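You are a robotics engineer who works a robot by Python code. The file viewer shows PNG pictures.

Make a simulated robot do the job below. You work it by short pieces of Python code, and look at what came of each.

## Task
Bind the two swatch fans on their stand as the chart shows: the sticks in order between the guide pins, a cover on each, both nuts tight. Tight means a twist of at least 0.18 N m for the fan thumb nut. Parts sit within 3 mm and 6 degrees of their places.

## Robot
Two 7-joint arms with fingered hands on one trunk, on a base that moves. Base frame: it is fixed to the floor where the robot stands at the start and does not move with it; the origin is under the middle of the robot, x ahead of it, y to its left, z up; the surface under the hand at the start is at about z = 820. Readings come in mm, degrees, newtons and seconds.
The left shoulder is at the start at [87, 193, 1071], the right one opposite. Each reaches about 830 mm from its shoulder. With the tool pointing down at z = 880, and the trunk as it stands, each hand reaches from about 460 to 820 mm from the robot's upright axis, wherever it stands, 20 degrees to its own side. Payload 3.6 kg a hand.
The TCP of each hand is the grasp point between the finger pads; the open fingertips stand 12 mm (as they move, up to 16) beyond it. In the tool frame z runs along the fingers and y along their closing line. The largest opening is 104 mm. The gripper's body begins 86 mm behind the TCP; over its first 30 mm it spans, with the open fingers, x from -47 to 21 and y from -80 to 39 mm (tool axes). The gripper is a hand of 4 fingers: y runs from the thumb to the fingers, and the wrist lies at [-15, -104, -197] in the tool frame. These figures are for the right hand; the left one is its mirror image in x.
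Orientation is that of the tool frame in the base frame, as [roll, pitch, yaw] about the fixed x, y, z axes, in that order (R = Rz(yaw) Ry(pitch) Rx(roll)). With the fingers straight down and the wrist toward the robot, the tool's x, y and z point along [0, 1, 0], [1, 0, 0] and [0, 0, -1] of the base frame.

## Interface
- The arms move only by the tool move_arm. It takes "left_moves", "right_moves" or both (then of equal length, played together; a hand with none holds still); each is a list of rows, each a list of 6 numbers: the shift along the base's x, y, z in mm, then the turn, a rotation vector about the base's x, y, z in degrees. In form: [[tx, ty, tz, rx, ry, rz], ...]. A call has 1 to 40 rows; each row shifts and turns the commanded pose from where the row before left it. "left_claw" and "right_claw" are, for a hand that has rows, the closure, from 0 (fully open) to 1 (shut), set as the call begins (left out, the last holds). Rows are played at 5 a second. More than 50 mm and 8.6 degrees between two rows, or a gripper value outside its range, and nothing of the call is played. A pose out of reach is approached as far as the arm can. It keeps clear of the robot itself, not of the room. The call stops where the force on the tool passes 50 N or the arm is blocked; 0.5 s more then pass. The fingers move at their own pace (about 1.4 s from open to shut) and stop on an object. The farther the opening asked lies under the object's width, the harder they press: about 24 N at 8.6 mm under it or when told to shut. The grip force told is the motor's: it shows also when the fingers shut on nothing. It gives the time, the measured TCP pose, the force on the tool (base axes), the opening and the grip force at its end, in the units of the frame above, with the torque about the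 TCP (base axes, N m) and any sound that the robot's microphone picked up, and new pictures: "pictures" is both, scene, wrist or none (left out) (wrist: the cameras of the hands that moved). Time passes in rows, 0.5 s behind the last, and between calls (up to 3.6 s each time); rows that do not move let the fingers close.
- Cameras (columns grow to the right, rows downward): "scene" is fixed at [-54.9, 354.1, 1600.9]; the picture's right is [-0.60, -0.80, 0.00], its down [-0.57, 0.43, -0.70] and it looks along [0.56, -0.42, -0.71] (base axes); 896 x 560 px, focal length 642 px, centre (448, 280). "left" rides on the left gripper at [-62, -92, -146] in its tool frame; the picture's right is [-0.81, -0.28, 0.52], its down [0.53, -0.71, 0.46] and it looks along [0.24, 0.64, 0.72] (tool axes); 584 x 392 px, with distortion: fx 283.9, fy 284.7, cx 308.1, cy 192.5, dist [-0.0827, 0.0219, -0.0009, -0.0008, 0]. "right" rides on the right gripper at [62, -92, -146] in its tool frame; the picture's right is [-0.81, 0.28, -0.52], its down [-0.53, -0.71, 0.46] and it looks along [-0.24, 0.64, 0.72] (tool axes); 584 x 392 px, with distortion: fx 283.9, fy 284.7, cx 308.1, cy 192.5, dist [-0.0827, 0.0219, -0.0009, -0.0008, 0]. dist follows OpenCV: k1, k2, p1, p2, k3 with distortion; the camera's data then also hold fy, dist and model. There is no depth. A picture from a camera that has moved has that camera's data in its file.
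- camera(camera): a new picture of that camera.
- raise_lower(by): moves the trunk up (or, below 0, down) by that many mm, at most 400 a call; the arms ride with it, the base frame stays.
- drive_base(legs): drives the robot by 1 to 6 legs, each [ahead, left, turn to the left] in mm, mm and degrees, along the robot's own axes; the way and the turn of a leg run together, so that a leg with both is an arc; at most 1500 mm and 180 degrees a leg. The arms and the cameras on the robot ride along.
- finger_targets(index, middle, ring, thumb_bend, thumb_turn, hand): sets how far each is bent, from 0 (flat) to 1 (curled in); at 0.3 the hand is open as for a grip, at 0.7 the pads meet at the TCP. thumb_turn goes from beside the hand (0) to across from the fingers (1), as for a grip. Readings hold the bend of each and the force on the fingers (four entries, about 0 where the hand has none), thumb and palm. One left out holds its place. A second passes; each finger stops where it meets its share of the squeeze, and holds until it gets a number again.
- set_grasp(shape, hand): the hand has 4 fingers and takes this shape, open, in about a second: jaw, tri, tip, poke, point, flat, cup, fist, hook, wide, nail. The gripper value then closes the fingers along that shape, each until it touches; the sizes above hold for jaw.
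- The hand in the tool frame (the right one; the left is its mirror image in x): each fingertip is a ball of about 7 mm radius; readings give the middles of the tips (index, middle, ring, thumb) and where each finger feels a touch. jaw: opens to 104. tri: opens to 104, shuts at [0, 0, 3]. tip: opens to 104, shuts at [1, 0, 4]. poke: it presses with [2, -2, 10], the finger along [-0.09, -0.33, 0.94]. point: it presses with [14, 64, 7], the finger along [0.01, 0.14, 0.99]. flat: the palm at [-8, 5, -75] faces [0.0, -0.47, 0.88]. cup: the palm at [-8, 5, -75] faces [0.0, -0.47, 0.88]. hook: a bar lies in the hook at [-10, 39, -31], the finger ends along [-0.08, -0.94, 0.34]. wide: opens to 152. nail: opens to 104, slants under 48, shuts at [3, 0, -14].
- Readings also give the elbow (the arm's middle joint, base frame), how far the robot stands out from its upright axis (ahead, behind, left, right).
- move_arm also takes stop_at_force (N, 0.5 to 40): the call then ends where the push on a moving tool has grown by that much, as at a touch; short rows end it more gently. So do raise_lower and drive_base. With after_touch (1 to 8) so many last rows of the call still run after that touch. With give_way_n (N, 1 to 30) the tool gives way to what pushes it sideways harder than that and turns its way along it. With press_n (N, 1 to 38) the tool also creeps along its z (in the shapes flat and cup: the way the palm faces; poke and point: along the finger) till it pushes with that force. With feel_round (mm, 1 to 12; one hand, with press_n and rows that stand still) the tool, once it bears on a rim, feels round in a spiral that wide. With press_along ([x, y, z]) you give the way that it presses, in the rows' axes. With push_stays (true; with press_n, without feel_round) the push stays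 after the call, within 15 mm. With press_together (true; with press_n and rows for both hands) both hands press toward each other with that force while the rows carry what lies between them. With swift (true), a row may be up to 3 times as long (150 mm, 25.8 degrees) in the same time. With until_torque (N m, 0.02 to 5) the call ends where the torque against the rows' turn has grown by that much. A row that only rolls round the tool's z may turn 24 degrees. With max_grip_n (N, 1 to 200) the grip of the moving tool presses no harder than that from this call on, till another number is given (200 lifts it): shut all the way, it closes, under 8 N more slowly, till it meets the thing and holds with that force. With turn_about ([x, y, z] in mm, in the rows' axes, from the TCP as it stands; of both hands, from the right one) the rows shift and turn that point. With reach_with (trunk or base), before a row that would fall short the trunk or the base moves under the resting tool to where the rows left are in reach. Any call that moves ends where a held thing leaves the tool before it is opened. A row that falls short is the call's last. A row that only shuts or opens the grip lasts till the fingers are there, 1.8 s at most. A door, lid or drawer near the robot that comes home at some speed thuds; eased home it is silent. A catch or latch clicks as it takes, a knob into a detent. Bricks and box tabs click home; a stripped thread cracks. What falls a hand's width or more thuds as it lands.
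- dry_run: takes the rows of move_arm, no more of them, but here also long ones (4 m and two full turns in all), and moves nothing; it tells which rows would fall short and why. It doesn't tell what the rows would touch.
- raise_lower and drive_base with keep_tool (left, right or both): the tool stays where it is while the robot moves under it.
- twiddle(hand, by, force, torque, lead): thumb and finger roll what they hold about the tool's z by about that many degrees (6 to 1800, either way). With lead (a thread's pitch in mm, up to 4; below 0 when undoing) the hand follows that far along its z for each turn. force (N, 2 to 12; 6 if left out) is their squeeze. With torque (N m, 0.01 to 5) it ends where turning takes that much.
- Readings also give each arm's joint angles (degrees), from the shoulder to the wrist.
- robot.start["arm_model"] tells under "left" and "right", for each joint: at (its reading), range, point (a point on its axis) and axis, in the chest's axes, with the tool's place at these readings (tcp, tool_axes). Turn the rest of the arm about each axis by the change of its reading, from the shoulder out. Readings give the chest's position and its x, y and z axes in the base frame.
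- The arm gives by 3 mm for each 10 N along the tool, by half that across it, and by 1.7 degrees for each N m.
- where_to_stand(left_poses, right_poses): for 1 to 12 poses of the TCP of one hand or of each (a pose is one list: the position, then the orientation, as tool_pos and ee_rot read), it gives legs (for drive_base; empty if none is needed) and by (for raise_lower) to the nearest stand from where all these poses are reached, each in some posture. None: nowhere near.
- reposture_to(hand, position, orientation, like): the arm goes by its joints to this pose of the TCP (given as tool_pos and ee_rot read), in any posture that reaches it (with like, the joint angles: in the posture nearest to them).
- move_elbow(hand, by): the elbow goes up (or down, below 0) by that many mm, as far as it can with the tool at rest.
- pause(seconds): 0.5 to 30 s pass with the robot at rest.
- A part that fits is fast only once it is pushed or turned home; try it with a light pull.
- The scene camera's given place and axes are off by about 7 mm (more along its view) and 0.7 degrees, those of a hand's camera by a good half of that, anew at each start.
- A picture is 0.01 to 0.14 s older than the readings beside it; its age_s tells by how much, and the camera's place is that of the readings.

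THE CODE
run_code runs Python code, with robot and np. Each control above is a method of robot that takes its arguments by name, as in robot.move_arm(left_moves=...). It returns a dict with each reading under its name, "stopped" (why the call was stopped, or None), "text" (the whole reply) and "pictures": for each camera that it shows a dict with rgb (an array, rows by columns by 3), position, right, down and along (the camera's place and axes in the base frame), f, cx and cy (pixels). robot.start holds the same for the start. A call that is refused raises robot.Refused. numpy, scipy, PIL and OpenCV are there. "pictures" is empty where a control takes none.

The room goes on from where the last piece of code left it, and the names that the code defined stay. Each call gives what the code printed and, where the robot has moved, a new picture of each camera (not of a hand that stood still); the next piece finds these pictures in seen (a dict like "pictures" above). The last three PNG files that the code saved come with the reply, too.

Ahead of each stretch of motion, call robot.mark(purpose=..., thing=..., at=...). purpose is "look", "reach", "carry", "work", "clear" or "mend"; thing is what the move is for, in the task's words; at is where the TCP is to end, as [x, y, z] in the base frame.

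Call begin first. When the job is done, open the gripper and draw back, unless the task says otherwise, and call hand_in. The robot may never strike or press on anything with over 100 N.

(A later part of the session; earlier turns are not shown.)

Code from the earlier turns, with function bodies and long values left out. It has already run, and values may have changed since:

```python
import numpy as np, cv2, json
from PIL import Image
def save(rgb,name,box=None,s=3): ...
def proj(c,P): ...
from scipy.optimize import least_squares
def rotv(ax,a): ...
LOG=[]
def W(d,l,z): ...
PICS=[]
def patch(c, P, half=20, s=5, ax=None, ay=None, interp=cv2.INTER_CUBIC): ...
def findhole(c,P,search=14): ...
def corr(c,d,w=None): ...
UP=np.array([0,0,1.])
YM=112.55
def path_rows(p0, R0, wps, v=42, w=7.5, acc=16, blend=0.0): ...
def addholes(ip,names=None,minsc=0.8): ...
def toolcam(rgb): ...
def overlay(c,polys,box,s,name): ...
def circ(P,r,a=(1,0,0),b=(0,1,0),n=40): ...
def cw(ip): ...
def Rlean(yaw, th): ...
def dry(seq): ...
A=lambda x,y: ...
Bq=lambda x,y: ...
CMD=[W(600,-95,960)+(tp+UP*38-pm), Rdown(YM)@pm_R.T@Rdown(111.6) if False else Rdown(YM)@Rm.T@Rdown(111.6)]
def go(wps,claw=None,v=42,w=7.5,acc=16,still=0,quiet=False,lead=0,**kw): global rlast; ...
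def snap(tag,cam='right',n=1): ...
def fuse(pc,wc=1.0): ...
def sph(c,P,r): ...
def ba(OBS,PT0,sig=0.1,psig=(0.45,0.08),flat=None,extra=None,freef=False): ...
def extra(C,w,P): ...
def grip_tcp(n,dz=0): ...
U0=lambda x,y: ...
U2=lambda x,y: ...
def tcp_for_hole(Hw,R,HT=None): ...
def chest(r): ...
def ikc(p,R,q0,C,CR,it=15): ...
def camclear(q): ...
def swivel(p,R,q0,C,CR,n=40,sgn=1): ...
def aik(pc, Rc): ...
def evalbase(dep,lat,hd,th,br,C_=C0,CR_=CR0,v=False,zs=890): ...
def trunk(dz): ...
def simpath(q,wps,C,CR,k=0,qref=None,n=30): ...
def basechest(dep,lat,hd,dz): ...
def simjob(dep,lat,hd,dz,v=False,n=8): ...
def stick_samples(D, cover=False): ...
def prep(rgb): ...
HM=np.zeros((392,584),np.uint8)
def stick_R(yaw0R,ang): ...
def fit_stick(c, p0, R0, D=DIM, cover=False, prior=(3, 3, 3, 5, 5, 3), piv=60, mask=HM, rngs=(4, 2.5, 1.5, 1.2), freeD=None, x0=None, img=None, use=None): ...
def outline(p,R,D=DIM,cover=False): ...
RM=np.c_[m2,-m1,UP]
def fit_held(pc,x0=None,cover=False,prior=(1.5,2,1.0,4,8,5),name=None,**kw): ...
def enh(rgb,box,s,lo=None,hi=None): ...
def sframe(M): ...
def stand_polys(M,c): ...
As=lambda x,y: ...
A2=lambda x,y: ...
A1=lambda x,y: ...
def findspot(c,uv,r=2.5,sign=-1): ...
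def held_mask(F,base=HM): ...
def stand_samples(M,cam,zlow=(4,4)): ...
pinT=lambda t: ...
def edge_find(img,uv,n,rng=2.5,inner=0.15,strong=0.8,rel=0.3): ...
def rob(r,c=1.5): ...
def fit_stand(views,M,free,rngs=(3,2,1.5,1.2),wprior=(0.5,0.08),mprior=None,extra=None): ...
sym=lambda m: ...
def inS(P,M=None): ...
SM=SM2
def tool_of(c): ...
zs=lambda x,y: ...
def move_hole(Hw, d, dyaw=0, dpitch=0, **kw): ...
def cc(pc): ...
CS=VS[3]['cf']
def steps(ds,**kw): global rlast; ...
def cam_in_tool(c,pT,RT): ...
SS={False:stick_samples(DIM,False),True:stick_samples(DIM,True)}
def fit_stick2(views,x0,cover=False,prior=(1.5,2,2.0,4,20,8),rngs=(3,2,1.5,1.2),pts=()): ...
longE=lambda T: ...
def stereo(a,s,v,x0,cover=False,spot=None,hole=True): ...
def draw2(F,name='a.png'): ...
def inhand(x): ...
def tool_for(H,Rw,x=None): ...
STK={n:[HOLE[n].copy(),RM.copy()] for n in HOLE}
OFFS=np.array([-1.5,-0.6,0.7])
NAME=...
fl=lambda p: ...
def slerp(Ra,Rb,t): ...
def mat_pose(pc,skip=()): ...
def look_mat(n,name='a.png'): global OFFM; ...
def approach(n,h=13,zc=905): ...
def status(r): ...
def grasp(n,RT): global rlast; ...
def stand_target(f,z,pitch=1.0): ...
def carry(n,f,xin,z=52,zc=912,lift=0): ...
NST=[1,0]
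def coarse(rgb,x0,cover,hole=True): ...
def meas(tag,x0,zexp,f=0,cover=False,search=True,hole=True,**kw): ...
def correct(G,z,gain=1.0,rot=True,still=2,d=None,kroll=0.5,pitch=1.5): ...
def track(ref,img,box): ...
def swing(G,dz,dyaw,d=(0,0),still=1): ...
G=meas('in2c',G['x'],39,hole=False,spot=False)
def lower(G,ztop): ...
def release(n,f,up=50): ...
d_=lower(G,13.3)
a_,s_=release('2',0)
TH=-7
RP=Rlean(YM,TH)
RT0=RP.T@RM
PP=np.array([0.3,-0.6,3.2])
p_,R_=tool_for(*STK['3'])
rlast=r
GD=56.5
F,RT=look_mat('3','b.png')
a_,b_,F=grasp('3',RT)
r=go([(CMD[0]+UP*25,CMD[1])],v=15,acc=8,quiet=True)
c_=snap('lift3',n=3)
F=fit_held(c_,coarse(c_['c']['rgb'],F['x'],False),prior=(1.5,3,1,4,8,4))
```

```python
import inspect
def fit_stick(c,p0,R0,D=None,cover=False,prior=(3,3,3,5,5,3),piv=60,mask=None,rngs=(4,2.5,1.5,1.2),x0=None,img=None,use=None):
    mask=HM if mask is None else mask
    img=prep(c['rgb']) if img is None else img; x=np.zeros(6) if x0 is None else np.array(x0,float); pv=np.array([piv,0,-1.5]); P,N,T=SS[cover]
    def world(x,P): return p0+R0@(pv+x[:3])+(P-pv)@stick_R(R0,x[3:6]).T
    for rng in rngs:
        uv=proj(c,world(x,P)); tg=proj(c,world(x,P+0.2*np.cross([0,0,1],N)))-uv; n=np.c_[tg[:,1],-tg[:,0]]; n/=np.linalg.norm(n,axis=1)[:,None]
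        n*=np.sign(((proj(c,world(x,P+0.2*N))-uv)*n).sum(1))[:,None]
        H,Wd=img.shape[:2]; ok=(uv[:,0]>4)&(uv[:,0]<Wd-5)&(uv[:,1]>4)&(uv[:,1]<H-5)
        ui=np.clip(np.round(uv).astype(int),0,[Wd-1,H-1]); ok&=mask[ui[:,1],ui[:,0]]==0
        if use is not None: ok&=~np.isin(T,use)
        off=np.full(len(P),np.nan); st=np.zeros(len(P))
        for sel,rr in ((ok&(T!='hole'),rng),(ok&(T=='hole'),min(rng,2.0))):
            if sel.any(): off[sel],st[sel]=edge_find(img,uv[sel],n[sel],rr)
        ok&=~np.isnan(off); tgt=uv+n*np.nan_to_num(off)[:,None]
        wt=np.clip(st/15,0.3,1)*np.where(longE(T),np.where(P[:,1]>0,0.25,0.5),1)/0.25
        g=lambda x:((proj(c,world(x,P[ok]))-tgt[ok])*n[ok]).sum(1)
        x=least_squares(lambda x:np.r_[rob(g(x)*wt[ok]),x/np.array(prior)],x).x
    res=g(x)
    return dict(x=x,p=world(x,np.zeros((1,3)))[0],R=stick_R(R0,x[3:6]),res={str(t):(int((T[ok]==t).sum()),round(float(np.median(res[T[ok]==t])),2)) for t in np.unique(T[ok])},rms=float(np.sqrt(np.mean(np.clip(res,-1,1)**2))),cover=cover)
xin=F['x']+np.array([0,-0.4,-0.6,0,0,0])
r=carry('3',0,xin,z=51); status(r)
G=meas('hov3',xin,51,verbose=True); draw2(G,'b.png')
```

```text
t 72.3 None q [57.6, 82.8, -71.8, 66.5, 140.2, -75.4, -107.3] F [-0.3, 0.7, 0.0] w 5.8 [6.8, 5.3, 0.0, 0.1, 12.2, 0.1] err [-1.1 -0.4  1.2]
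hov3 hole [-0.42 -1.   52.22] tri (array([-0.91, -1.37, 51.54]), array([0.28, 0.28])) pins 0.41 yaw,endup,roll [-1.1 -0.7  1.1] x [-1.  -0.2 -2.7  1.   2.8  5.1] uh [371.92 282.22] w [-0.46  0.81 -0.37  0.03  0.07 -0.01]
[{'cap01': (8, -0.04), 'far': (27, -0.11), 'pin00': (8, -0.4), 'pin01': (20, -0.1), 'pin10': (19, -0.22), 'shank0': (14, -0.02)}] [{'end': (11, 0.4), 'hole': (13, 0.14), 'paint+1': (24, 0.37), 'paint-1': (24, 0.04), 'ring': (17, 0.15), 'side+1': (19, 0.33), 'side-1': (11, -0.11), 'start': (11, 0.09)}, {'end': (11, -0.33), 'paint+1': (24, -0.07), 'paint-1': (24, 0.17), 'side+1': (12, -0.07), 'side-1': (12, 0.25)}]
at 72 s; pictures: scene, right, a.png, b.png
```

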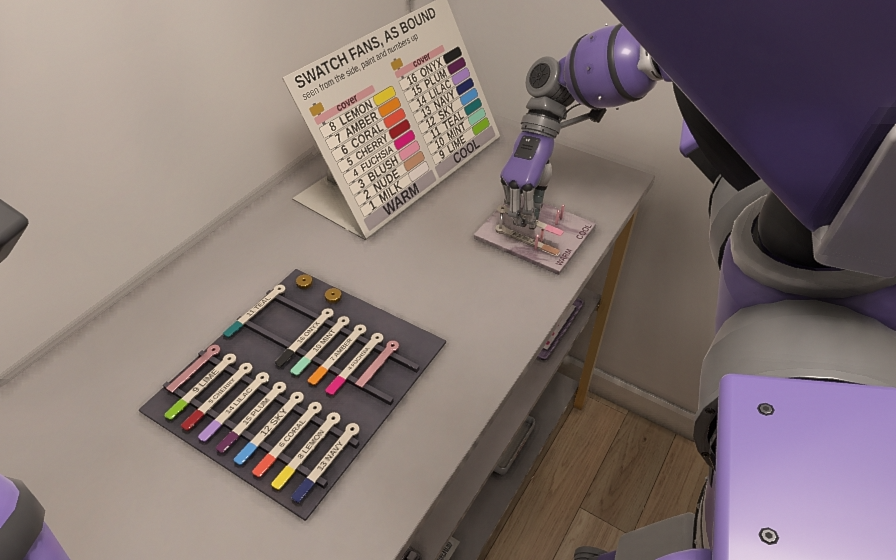

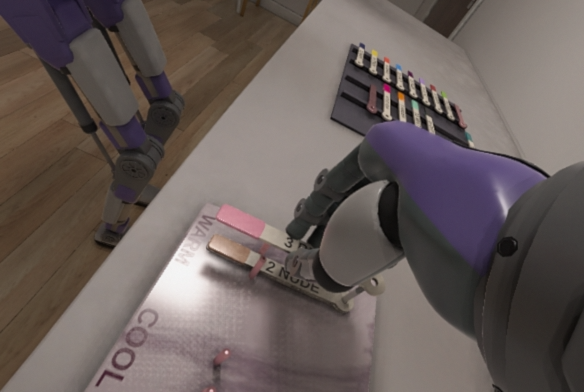

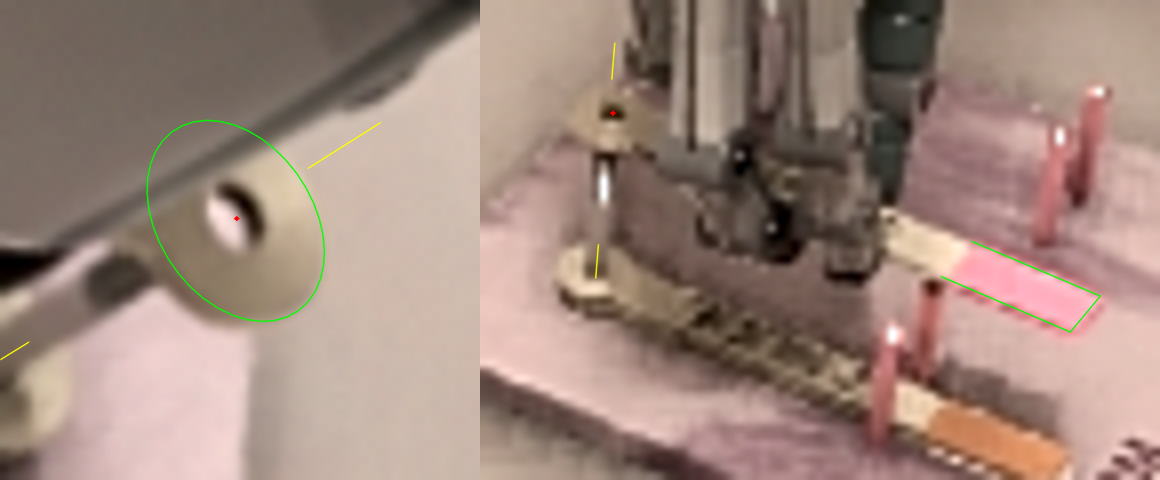

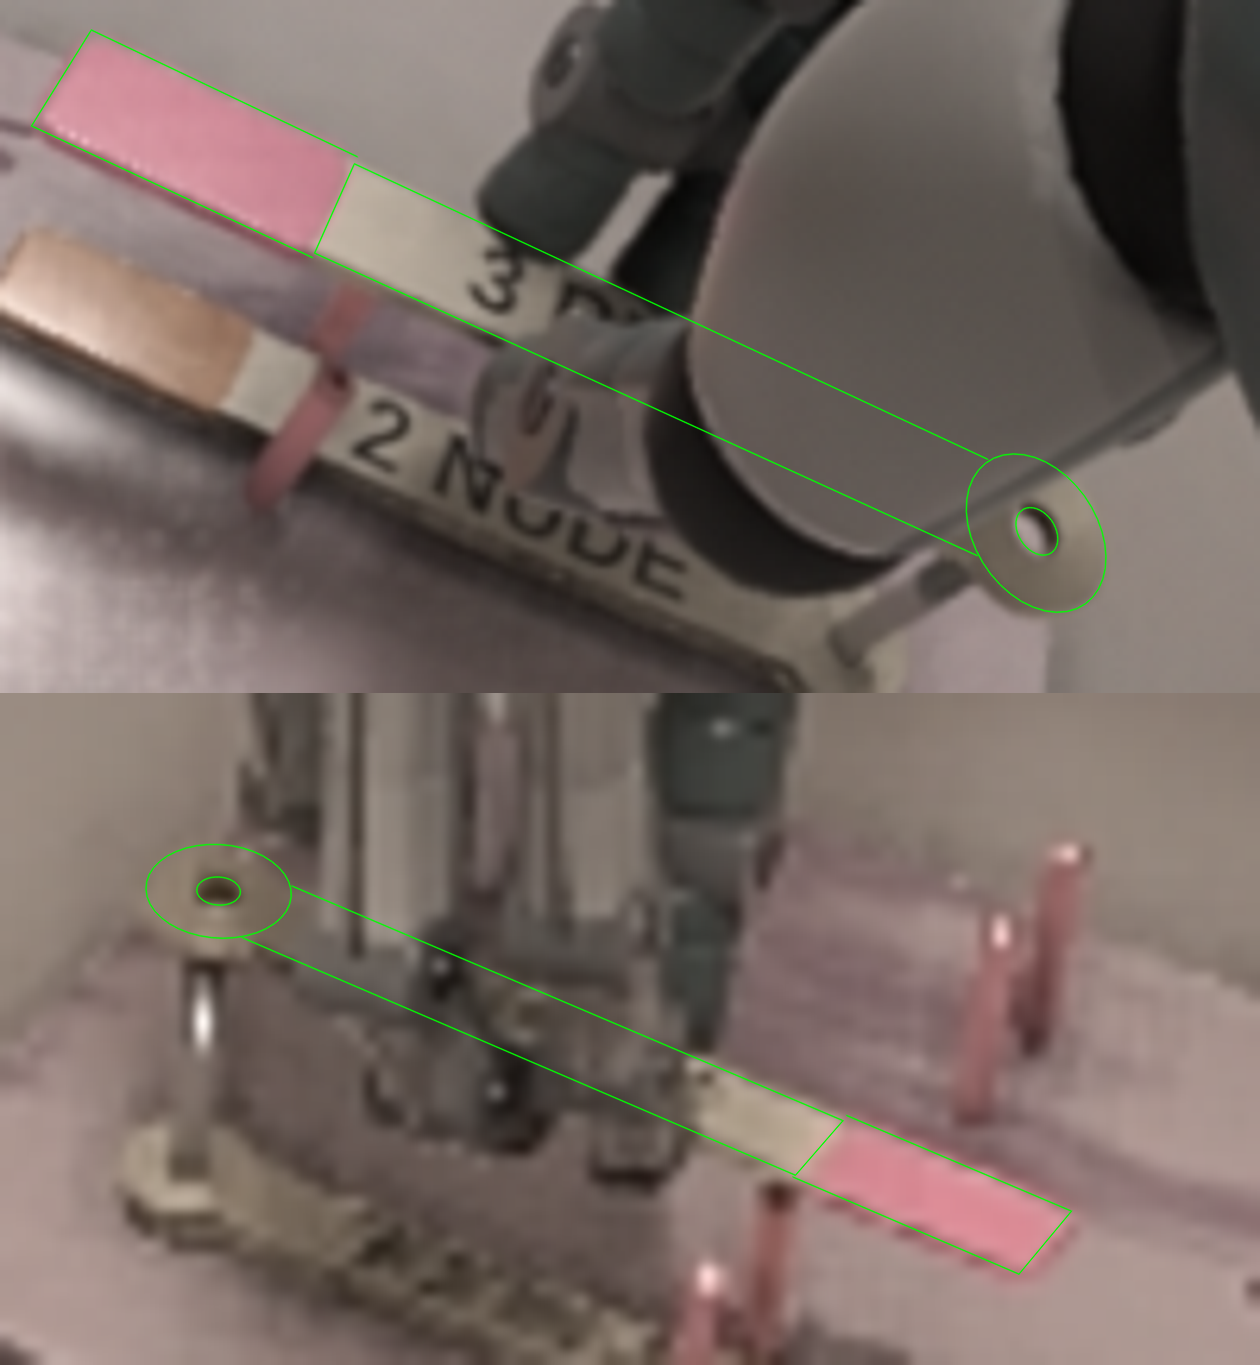

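```python
import inspect
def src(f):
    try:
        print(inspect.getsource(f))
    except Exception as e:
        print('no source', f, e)
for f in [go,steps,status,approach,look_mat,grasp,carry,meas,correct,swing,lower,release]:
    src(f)
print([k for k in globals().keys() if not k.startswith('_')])
```

```text
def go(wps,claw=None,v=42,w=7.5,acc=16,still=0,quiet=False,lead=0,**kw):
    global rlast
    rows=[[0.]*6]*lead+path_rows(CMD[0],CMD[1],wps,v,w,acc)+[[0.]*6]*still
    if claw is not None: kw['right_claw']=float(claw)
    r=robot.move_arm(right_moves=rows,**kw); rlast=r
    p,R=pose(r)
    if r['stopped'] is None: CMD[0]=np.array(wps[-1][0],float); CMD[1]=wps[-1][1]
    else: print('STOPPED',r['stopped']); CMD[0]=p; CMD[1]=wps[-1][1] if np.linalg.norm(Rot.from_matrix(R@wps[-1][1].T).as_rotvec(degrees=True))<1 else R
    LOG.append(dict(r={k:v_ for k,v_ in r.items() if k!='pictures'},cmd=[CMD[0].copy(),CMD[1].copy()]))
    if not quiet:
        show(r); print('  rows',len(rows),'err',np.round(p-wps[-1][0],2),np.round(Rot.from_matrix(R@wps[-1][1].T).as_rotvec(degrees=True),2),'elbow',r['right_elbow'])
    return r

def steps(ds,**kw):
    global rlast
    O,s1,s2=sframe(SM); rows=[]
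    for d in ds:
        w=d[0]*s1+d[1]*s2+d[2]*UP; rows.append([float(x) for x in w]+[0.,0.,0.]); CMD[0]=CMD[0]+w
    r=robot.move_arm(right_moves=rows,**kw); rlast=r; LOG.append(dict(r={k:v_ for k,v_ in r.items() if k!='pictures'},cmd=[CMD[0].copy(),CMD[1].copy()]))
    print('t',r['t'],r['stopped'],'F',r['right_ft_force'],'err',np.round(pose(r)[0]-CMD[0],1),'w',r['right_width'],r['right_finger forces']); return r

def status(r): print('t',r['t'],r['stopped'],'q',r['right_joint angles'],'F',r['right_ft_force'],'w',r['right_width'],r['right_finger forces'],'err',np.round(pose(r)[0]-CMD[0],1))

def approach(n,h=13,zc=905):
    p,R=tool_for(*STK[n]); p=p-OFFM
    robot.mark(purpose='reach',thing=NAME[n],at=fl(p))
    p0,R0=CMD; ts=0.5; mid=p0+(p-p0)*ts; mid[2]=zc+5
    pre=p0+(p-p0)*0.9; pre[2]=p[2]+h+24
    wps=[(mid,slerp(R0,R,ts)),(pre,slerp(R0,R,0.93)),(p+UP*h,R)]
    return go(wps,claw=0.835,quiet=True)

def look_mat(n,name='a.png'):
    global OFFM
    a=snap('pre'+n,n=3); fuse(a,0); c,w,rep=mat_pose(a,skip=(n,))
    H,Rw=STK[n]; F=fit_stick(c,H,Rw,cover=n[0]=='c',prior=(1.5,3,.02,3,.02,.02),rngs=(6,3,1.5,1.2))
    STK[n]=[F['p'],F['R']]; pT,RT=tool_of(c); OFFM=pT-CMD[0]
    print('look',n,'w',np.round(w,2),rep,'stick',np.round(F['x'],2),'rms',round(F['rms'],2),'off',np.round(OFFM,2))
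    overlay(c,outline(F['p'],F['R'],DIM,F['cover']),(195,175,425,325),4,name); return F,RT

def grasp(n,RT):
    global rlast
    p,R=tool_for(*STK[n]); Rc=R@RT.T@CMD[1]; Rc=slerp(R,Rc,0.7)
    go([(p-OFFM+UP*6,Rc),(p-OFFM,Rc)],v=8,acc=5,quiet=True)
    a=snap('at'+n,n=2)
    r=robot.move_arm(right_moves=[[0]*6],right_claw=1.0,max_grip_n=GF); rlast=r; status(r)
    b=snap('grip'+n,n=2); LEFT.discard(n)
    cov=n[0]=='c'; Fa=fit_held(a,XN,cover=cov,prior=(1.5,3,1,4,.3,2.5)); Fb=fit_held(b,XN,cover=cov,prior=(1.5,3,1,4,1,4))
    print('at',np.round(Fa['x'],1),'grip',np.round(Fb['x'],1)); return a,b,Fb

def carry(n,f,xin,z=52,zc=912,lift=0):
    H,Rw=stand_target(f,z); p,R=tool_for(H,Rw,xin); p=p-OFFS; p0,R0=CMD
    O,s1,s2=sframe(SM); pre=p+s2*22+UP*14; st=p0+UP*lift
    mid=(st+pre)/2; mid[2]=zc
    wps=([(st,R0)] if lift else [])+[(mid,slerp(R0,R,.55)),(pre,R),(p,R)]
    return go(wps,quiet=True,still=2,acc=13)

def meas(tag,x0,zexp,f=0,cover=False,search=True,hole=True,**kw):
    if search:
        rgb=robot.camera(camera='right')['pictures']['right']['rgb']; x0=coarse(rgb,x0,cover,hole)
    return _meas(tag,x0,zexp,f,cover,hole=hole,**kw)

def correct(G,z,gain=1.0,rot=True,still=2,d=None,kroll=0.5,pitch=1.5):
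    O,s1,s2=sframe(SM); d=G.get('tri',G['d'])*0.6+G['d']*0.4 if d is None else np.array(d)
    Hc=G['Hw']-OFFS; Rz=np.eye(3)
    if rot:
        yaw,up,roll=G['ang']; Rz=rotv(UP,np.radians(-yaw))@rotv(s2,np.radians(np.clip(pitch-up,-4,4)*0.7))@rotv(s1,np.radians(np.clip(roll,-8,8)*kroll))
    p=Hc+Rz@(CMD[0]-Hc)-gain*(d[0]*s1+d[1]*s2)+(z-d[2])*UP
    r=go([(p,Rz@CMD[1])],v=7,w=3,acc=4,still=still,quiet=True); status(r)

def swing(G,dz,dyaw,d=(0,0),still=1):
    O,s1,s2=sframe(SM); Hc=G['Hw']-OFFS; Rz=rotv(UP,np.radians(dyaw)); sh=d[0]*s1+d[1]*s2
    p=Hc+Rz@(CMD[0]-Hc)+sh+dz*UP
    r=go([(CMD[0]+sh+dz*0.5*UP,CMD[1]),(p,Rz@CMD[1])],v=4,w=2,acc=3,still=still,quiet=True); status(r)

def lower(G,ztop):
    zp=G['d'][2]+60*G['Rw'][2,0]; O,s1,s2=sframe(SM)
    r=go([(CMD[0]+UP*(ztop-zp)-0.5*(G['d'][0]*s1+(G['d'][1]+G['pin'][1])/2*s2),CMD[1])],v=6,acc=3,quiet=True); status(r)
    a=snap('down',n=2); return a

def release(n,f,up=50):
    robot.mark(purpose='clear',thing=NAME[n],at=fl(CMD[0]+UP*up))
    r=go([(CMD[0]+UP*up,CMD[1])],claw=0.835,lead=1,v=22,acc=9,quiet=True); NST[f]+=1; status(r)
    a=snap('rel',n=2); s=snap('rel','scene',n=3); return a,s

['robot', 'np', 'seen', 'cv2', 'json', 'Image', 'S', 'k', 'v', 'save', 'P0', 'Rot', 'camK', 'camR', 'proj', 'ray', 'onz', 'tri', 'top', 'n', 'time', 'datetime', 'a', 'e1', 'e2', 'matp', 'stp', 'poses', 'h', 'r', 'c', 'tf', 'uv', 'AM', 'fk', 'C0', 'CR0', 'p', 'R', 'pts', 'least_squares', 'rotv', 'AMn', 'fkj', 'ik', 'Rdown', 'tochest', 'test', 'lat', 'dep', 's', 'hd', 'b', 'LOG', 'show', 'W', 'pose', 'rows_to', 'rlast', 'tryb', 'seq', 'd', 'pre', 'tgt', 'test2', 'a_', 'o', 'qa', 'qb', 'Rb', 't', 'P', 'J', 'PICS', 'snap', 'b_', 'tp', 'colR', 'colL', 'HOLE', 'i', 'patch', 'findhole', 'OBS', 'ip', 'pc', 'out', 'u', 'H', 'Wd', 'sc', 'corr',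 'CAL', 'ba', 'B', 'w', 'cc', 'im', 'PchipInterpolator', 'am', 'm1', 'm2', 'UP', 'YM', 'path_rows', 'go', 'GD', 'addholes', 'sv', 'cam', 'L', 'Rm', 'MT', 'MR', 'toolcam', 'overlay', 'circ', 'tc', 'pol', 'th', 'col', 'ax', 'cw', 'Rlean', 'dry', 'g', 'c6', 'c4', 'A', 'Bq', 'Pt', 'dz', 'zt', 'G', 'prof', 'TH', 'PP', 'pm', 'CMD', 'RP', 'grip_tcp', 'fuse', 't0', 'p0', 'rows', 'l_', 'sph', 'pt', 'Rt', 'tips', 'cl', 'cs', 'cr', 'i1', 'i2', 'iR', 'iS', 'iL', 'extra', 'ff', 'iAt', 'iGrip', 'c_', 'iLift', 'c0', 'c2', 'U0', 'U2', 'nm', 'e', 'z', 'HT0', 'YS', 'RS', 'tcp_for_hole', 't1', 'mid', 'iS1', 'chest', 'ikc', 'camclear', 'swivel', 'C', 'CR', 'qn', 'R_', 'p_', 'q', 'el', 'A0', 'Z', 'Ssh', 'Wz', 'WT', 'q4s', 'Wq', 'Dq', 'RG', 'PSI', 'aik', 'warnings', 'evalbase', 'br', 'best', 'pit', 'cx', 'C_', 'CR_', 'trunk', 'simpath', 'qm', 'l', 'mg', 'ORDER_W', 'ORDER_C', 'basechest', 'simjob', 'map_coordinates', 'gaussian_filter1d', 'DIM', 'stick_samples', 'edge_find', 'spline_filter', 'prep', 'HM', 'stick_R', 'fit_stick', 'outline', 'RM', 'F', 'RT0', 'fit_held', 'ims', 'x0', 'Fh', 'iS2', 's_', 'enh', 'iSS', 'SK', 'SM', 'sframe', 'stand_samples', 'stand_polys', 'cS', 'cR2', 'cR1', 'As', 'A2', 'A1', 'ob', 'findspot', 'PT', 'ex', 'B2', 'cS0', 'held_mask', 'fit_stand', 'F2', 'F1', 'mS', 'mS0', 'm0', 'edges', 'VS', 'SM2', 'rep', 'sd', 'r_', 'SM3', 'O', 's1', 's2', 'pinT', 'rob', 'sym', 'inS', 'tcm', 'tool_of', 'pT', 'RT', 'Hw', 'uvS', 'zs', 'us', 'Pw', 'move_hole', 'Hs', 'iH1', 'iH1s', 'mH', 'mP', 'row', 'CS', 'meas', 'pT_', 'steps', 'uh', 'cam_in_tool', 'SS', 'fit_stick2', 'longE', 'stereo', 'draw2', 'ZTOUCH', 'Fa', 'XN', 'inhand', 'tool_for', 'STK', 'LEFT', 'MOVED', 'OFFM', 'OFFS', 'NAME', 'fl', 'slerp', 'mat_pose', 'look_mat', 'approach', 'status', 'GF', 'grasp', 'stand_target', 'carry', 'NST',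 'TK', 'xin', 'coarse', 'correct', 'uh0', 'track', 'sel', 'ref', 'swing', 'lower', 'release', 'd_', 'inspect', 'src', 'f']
at 72 s; pictures: none, as the robot has not moved
```

```python
G=meas('hov3b',G['x'],52,verbose=True)
save(G['a']['c']['rgb'],'b.png',None,2)
save(G['s']['c']['rgb'],'c.png',(330,130,600,330),4)
```

```text
hov3b hole [-0.4  -1.11 52.21] tri (array([-0.42, -1.11, 52.16]), array([-0.02, -0.02])) pins 0.39 yaw,endup,roll [-1.1 -0.7  1.2] x [-1.1 -0.2 -2.7  1.   2.8  5.1] uh [374.07 281.81] w [-0.52  0.73 -0.29  0.03  0.09 -0.08]
[{'cap01': (8, -0.02), 'cap10': (1, -0.25), 'far': (26, -0.06), 'pin00': (10, -0.28), 'pin01': (20, -0.07), 'pin10': (19, -0.14), 'post0': (2, 0.78), 'shank0': (14, -0.04)}] [{'end': (11, 0.36), 'hole': (12, 0.18), 'paint+1': (24, 0.36), 'paint-1': (24, 0.03), 'ring': (19, 0.15), 'side+1': (19, 0.32), 'side-1': (11, -0.07), 'start': (11, 0.09)}, {'end': (11, -0.35), 'paint+1': (24, -0.06), 'paint-1': (24, 0.16), 'side+1': (12, -0.05), 'side-1': (12, 0.23)}]
at 72 s; pictures: a.png, b.png, c.png
```

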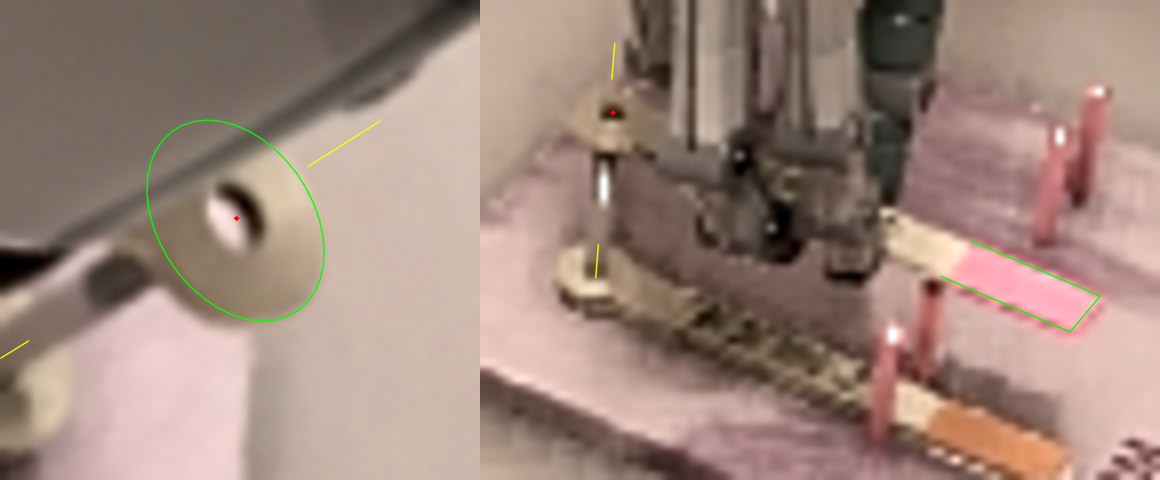

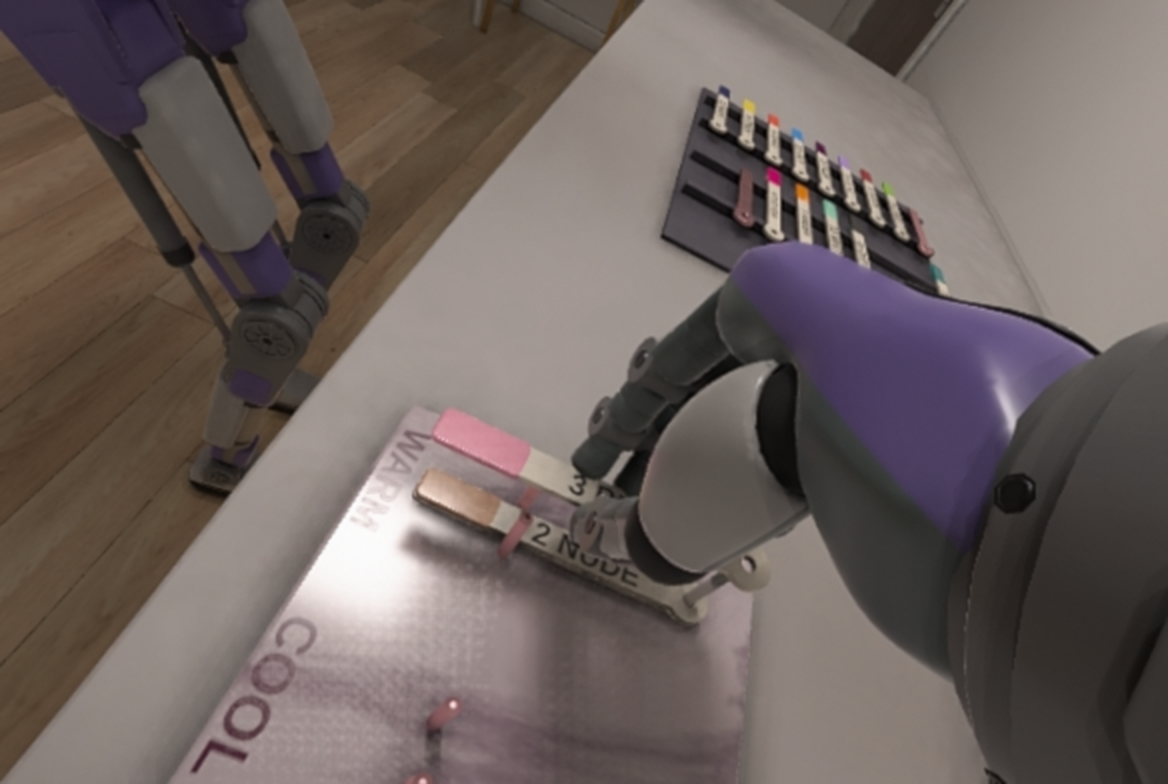

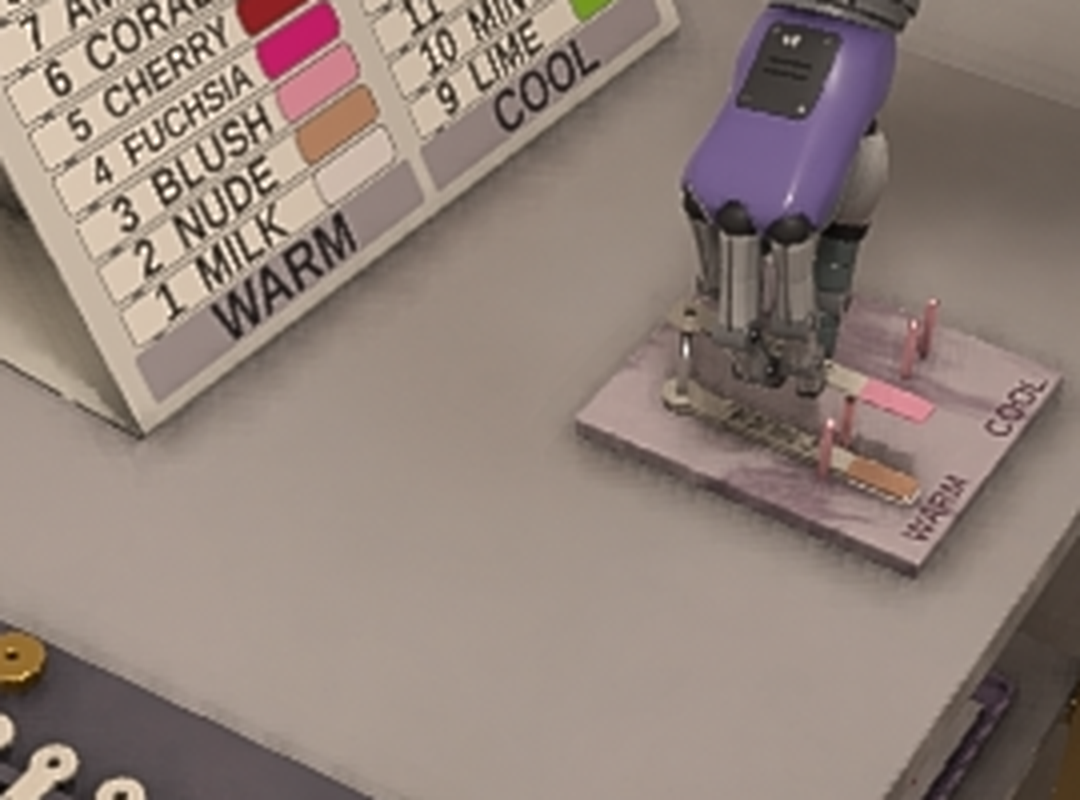

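```python
robot.mark(purpose='carry',thing=NAME['3'],at=fl(CMD[0]-UP*38))
correct(G,48.5,rot=False)
G=meas('hov3c',G['x'],48.5)
```

```text
t 73.2 None q [57.5, 82.1, -71.8, 65.8, 140.0, -75.2, -107.5] F [-0.9, 0.3, -0.3] w 5.0 [6.5, 5.4, 0.0, 0.0, 11.8, 0.0] err [-0.2  0.5  0.9]
hov3c hole [ 1.34  2.28 47.78] tri (array([ 1.11,  1.55, 46.69]), array([0.31, 0.31])) pins 0.38 yaw,endup,roll [ 1.4 -0.4  1.7] x [-1.3  0.2 -2.5  3.5  2.3  5.7] uh [372.08 280.42] w [-0.35  0.29 -0.26  0.03  0.02  0.05]
at 73 s; pictures: scene, right, a.png
```

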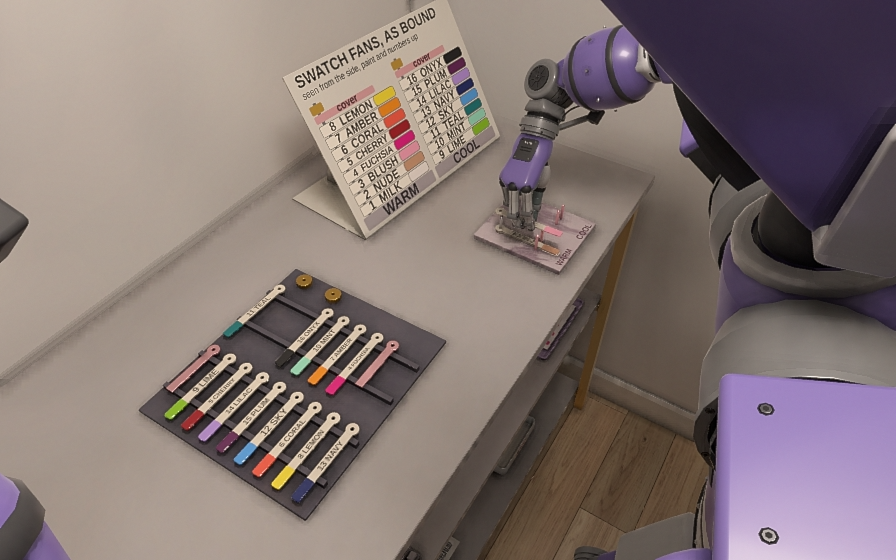

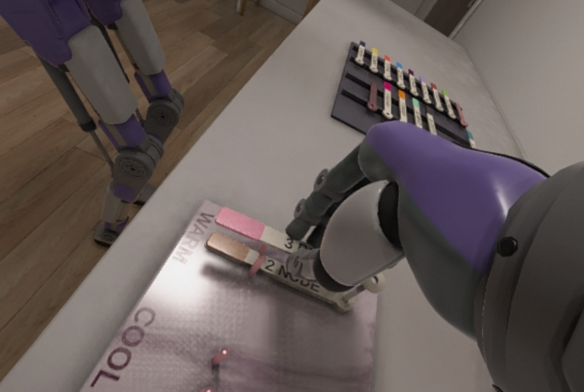

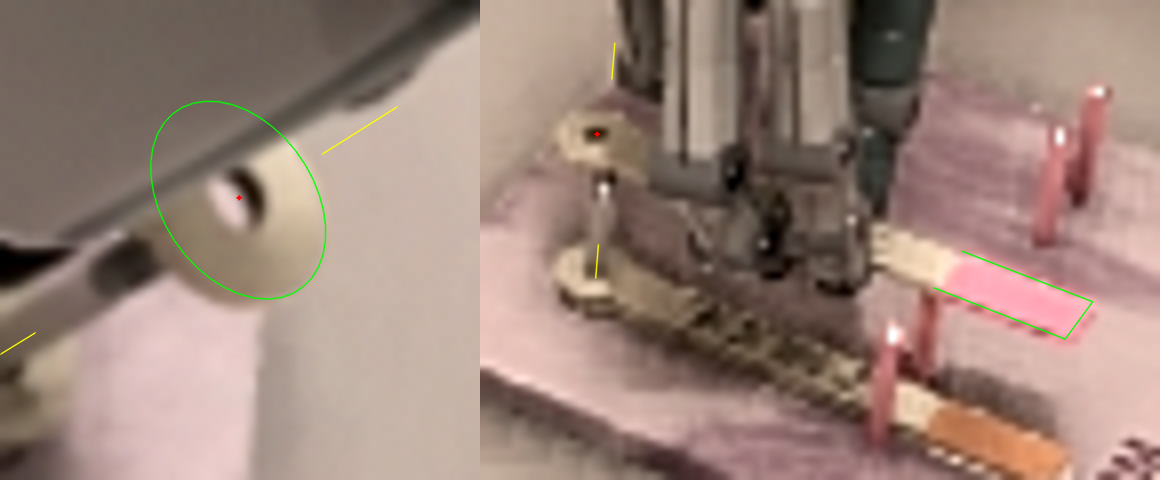

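```python
for L in LOG[-6:]:
    r=L['r']; print(r['t'],r['right_fingertips'],r['right_bend'],r['right_finger forces'],r['right_width'])
ps=[p for p in PICS if p['cam']=='right'][-4:]
print([ (p.get('tag'),p.get('t')) for p in ps], ps[0].keys())
ims=[enh(p['c']['rgb'],(205,195,405,305),6,30,230) for p in ps[-2:]]
Image.fromarray(np.vstack(ims)).save('a.png')
print(rlast['text'])
```

```text
61.0 [[-0.3, 16.3, 4.5], [-8.9, -3.9, -46.7], [-25.3, -6.4, -55.9], [0.1, -16.5, 2.7]] [0.62, 0.93, 0.95, 0.63, 1.0] [0.0, 0.1, 0.0, 0.0, 0.0, 0.0] 16.6
65.6 [[8.0, 15.5, 4.4], [-9.0, 15.4, 3.3], [-25.3, -6.4, -55.9], [0.4, -16.0, 3.2]] [0.63, 0.63, 0.95, 0.64, 1.0] [0.0, 0.0, 0.0, 0.0, 0.1, 0.0] 15.7
66.6 [[8.0, 15.5, 4.4], [-9.0, 15.4, 3.3], [-25.3, -6.4, -55.9], [0.4, -16.0, 3.2]] [0.63, 0.63, 0.95, 0.64, 1.0] [0.0, 0.7, 0.1, 0.0, 0.0, 0.0] 15.7
68.7 [[9.5, 10.6, 4.6], [-9.4, 9.7, 4.6], [-25.2, -5.0, -66.0], [0.1, -11.8, 2.4]] [0.67, 0.67, 1.0, 0.67, 1.0] [6.5, 5.8, 0.0, 0.0, 12.3, 0.0] 5.8
72.3 [[8.1, 9.4, 3.9], [-9.4, 9.7, 4.6], [-25.4, -4.5, -65.6], [0.1, -11.8, 2.4]] [0.67, 0.68, 1.0, 0.67, 1.0] [6.8, 5.3, 0.0, 0.1, 12.2, 0.1] 5.8
73.2 [[8.1, 9.4, 3.9], [-9.4, 9.7, 4.6], [-25.4, -4.5, -65.6], [-1.2, -12.1, 2.5]] [0.68, 0.67, 1.0, 0.68, 1.0] [6.5, 5.4, 0.0, 0.0, 11.8, 0.0] 5.0
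[('lift3', None), ('hov3', None), ('hov3b', None), ('hov3c', None)] dict_keys(['tag', 'cam', 'c', 'p', 'R', 'r', 'cmd', 'tips', 'i'])
t: 73.2
left_tool_pos: [232.8, 493.9, 1272.1]
left_ee_rot: [179.8, 0.0, 125.6]
left_ft_force: [0.8, 0.2, -0.2]
left_mean force: [-0.3, -0.06, -0.04]
left_wrist_torque: [-0.02, 0.01, 0.01]
left_width: 103.5
left_grasp_force: 0.0
left_shape: jaw
left_bend: [0.3, 0.3, 0.3, 0.3, 0.97]
left_finger forces: [0.0, 0.0, 0.0, 0.0, 0.0, 0.1]
left_fingertips: [[-6.1, 57.8, 3.1], [11.1, 58.9, 4.1], [28.2, 60.5, 0.2], [-0.1, -59.1, 2.3]]
left_joint angles: [93.0, 50.1, -23.6, 101.5, 61.7, -114.6, 26.4]
left_elbow: [-24.9, 444.1, 1231.1]
right_tool_pos: [548.7, -258.6, 880.5]
right_ee_rot: [176.1, -9.0, -160.4]
right_ft_force: [-0.9, 0.3, -0.3]
right_mean force: [-0.46, 0.15, -0.39]
right_wrist_torque: [-0.01, 0.02, 0.02]
right_width: 5.0
right_grasp_force: 11.9
right_shape: tri
right_bend: [0.68, 0.67, 1.0, 0.68, 1.0]
right_finger forces: [6.5, 5.4, 0.0, 0.0, 11.8, 0.0]
right_fingertips: [[8.1, 9.4, 3.9], [-9.4, 9.7, 4.6], [-25.4, -4.5, -65.6], [-1.2, -12.1, 2.5]]
right_touch: [[8.5, 5.4, 6.1], [-8.7, 5.9, 4.1], -, [-1.4, -6.9, 3.6]]
right_joint angles: [57.5, 82.1, -71.8, 65.8, 140.0, -75.2, -107.5]
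right_elbow: [384.0, -393.9, 1211.7]
right joints allow a turn about the tool's z of: [60.0, -90.0]
trunk travel left (down, up): [-485.0, 51.0]
robot x, y, heading: [16.3, -47.5, 36.3]
stands out: [567.0, 260.0, 502.0, 677.0]
chest position: [36.0, -33.7, 1267.6]
chest axes: [[0.7718, 0.5562, -0.3082], [-0.5846, 0.8113, 0.0], [0.2501, 0.1802, 0.9513]]
at 73 s; pictures: a.png
```

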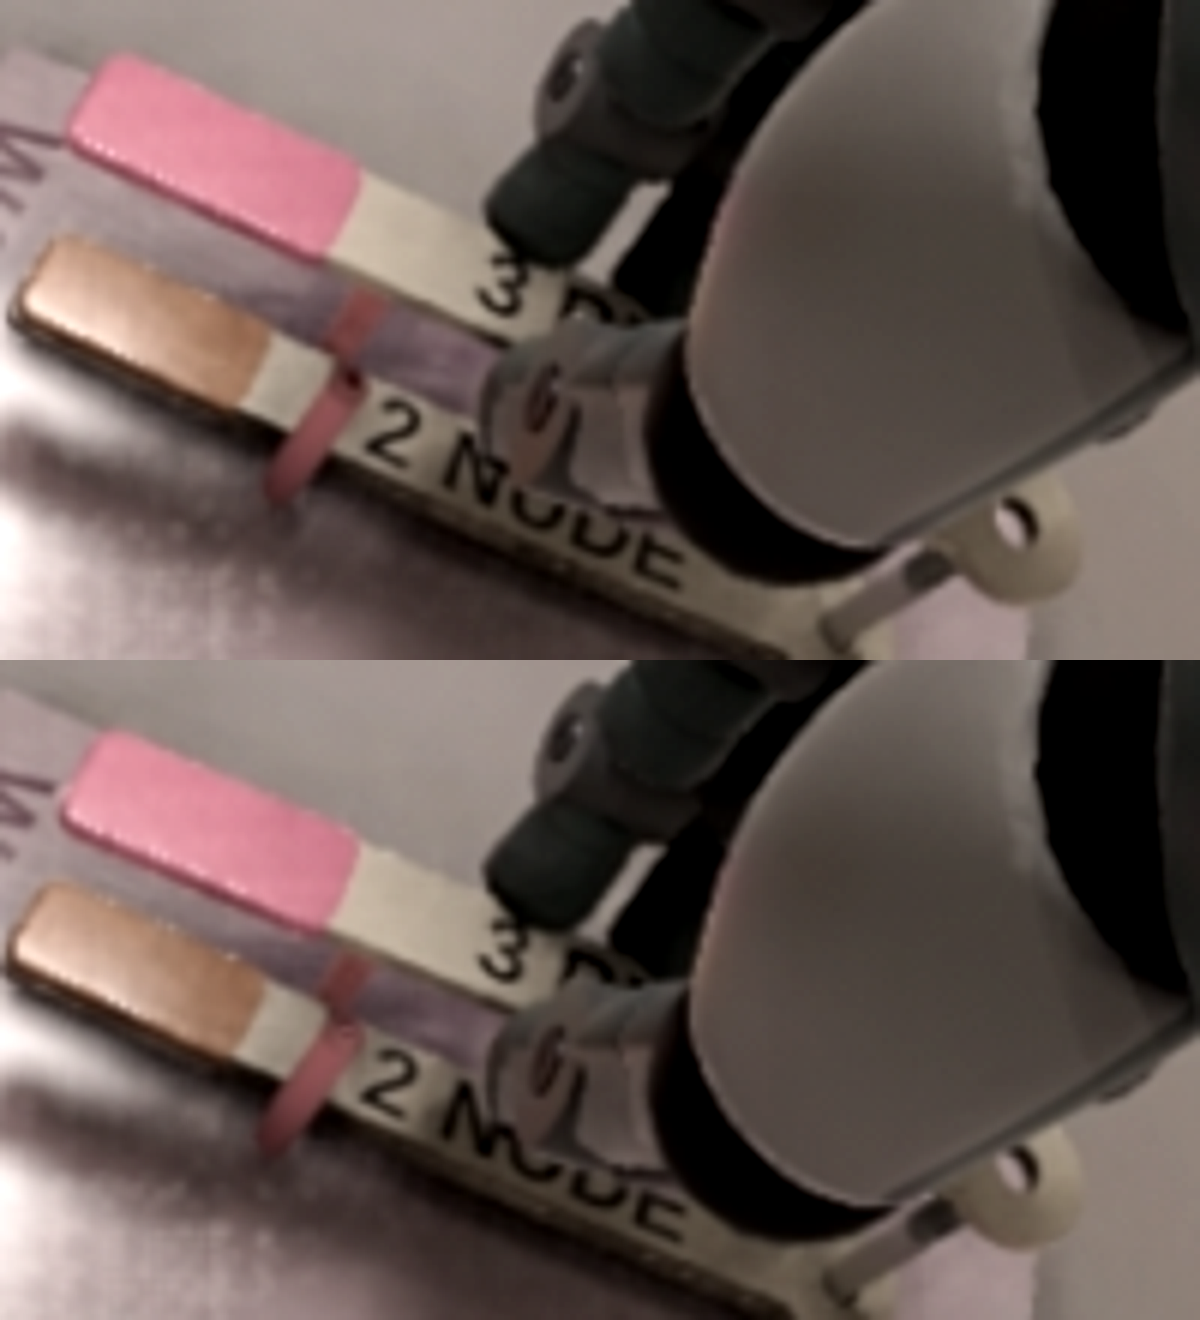

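```python
correct(G,48.0,rot=False,gain=0.9)
G=meas('hov3d',G['x'],48)
print(rlast['right_fingertips'],rlast['right_touch'])
```

```text
t 73.9 None q [57.3, 82.4, -71.8, 66.0, 140.2, -75.1, -107.7] F [-0.3, -0.1, 0.0] w 4.9 [6.7, 5.0, 0.1, 0.0, 11.9, 0.0] err [-0.8  1.2  0.9]
hov3d hole [-0.14  0.56 48.01] tri (array([-0.07,  0.62, 47.88]), array([-0.03, -0.03])) pins -0.61 yaw,endup,roll [ 0.9 -0.6  1.7] x [-1.3  0.  -2.9  2.9  2.5  5.6] uh [374.28 279.89] w [-0.1   0.11 -0.72 -0.04  0.03 -0.02]
[[8.1, 9.4, 3.9], [-9.4, 9.7, 4.6], [-25.4, -4.5, -65.6], [-1.2, -12.1, 2.5]] [[8.0, 5.2, 5.8], [-10.2, 5.4, 4.9], None, [-0.6, -6.7, 3.1]]
at 74 s; pictures: scene, a.png
```

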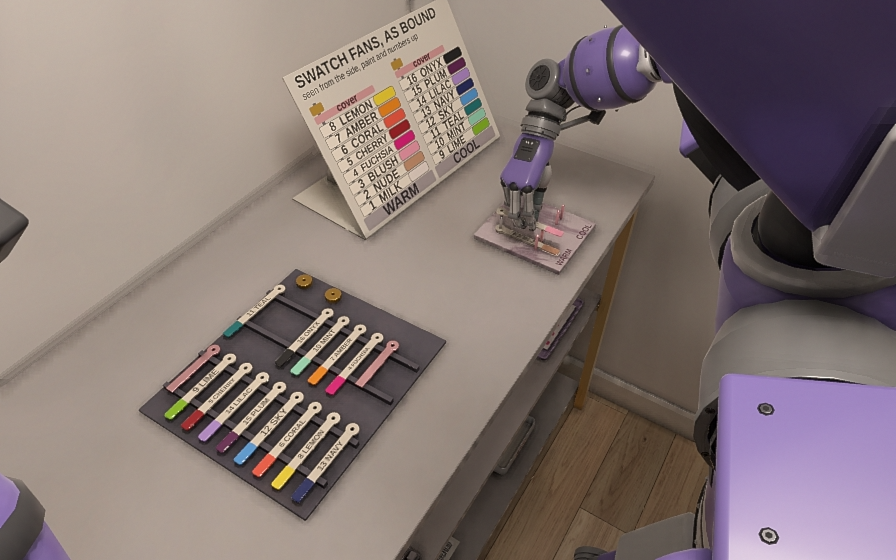

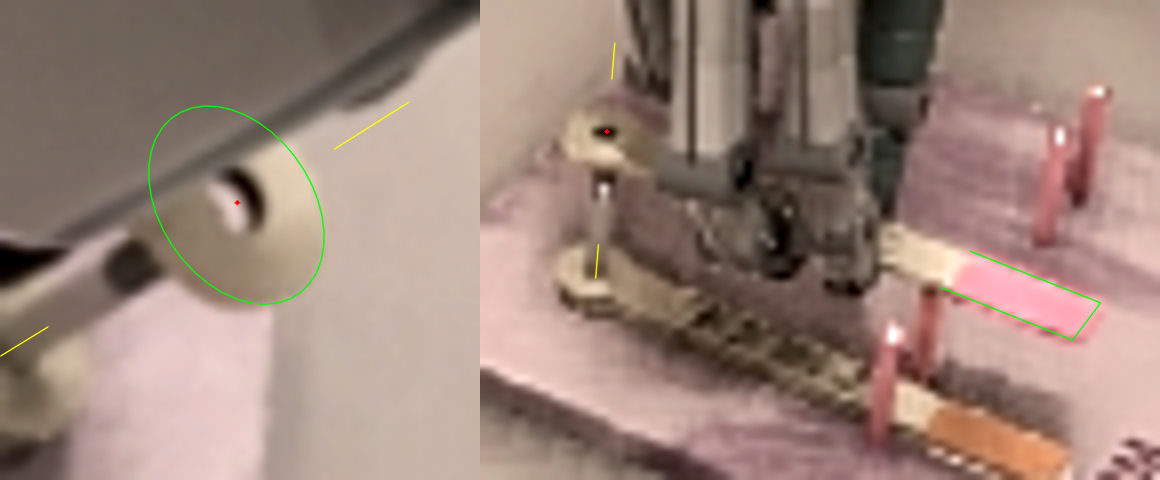

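```python
steps([[0.1,-0.45,-1.0],[0,0,-1.5],[0,0,-2],[0,0,-2.5],[0,0,-2]])
G=meas('thr3',G['x'],39,hole=False,spot=False)
```

```text
t 75.2 None F [-0.3, -0.5, 0.8] err [ 0.7 -0.3  0.4] w 5.0 [6.6, 5.2, 0.1, 0.0, 11.8, 0.0]
thr3 hole [-0.01 -0.76 37.89] tri  pins -1.64 yaw,endup,roll [ 0.7 -0.2  0.1] x [-1.2 -0.2 -4.3  2.7  2.2  4.1] uh [372.57 280.57] w [-0.74 -0.22  0.28  0.03  0.02 -0.03]
at 75 s; pictures: scene, right, a.png
```

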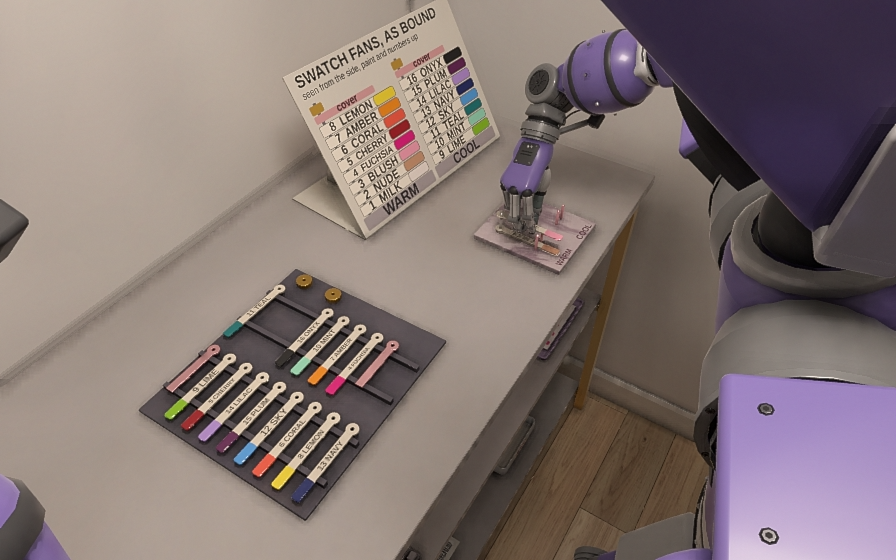

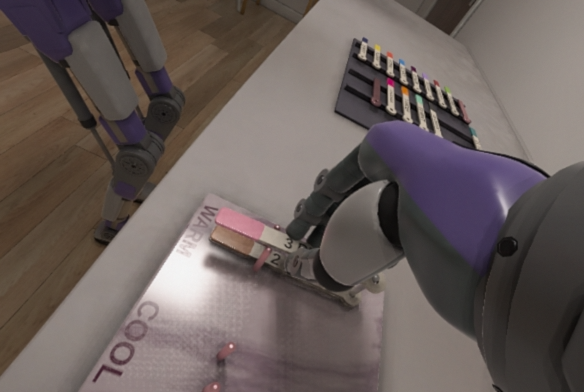

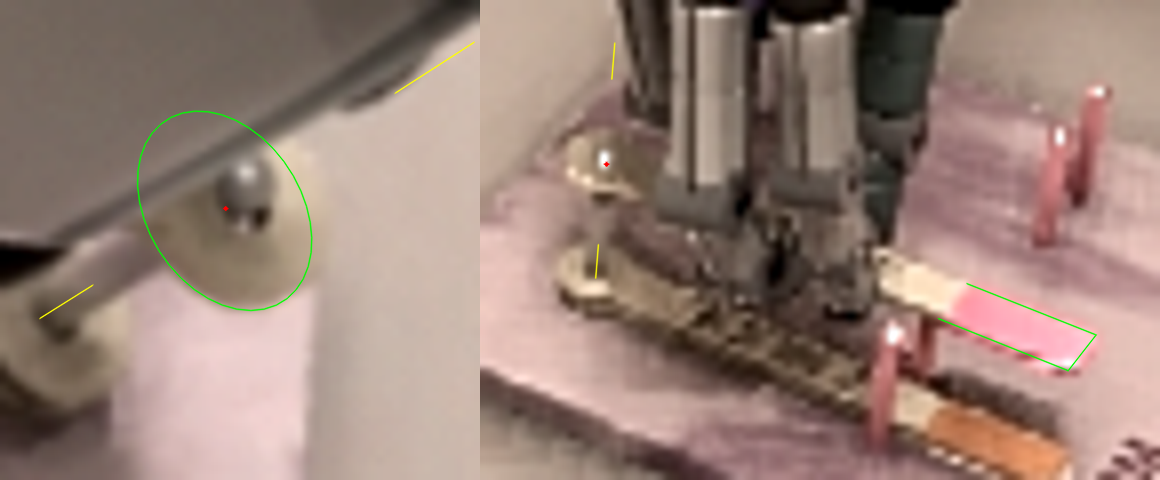

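```python
def seat(G,ztop,dyaw=None,d=None,zh=None,**kw):
    O,s1,s2=sframe(SM); Hc=G['Hw']-OFFS
    dyaw=-G['ang'][0] if dyaw is None else dyaw; d=-0.5*G['d'][:2] if d is None else d
    Rz=rotv(UP,np.radians(dyaw)); sh=d[0]*s1+d[1]*s2
    zp=(G['d'][2] if zh is None else zh)+60*G['Rw'][2,0]; p=Hc+Rz@(CMD[0]-Hc)+sh; R=Rz@CMD[1]
    r=go([(p-UP*2.5,R),(p-UP*8,R),(p+UP*(ztop-zp),R)],v=6,w=1.5,acc=2.5,quiet=True,**kw); status(r)
    a=snap('down',n=2); s=snap('down','scene',n=3); view2(a,s,G['f']); return a,s
def view2(a,s,f,name='a.png'):
    O,s1,s2=sframe(SM); u0=np.round(proj(CS,O-f*SM['sp']*s2+UP*20-50*s1)).astype(int)
    A=enh(a['c']['rgb'],(190,185,410,345),4,30,220); B=enh(s['c']['rgb'],(u0[0]-45,u0[1]-42,u0[0]+50,u0[1]+38),8,30,220)
    Image.fromarray(np.hstack([A,B])).save(name)
a,s=seat(G,13.8,zh=39)
```

```text
t 76.8 None q [61.0, 79.3, -79.4, 61.8, 143.3, -73.4, -111.3] F [-1.1, -1.6, 10.9] w 6.3 [9.1, 7.1, 0.0, 0.0, 12.5, 0.0] err [-0.3  0.2  5.6]
at 77 s; pictures: scene, right, a.png
```

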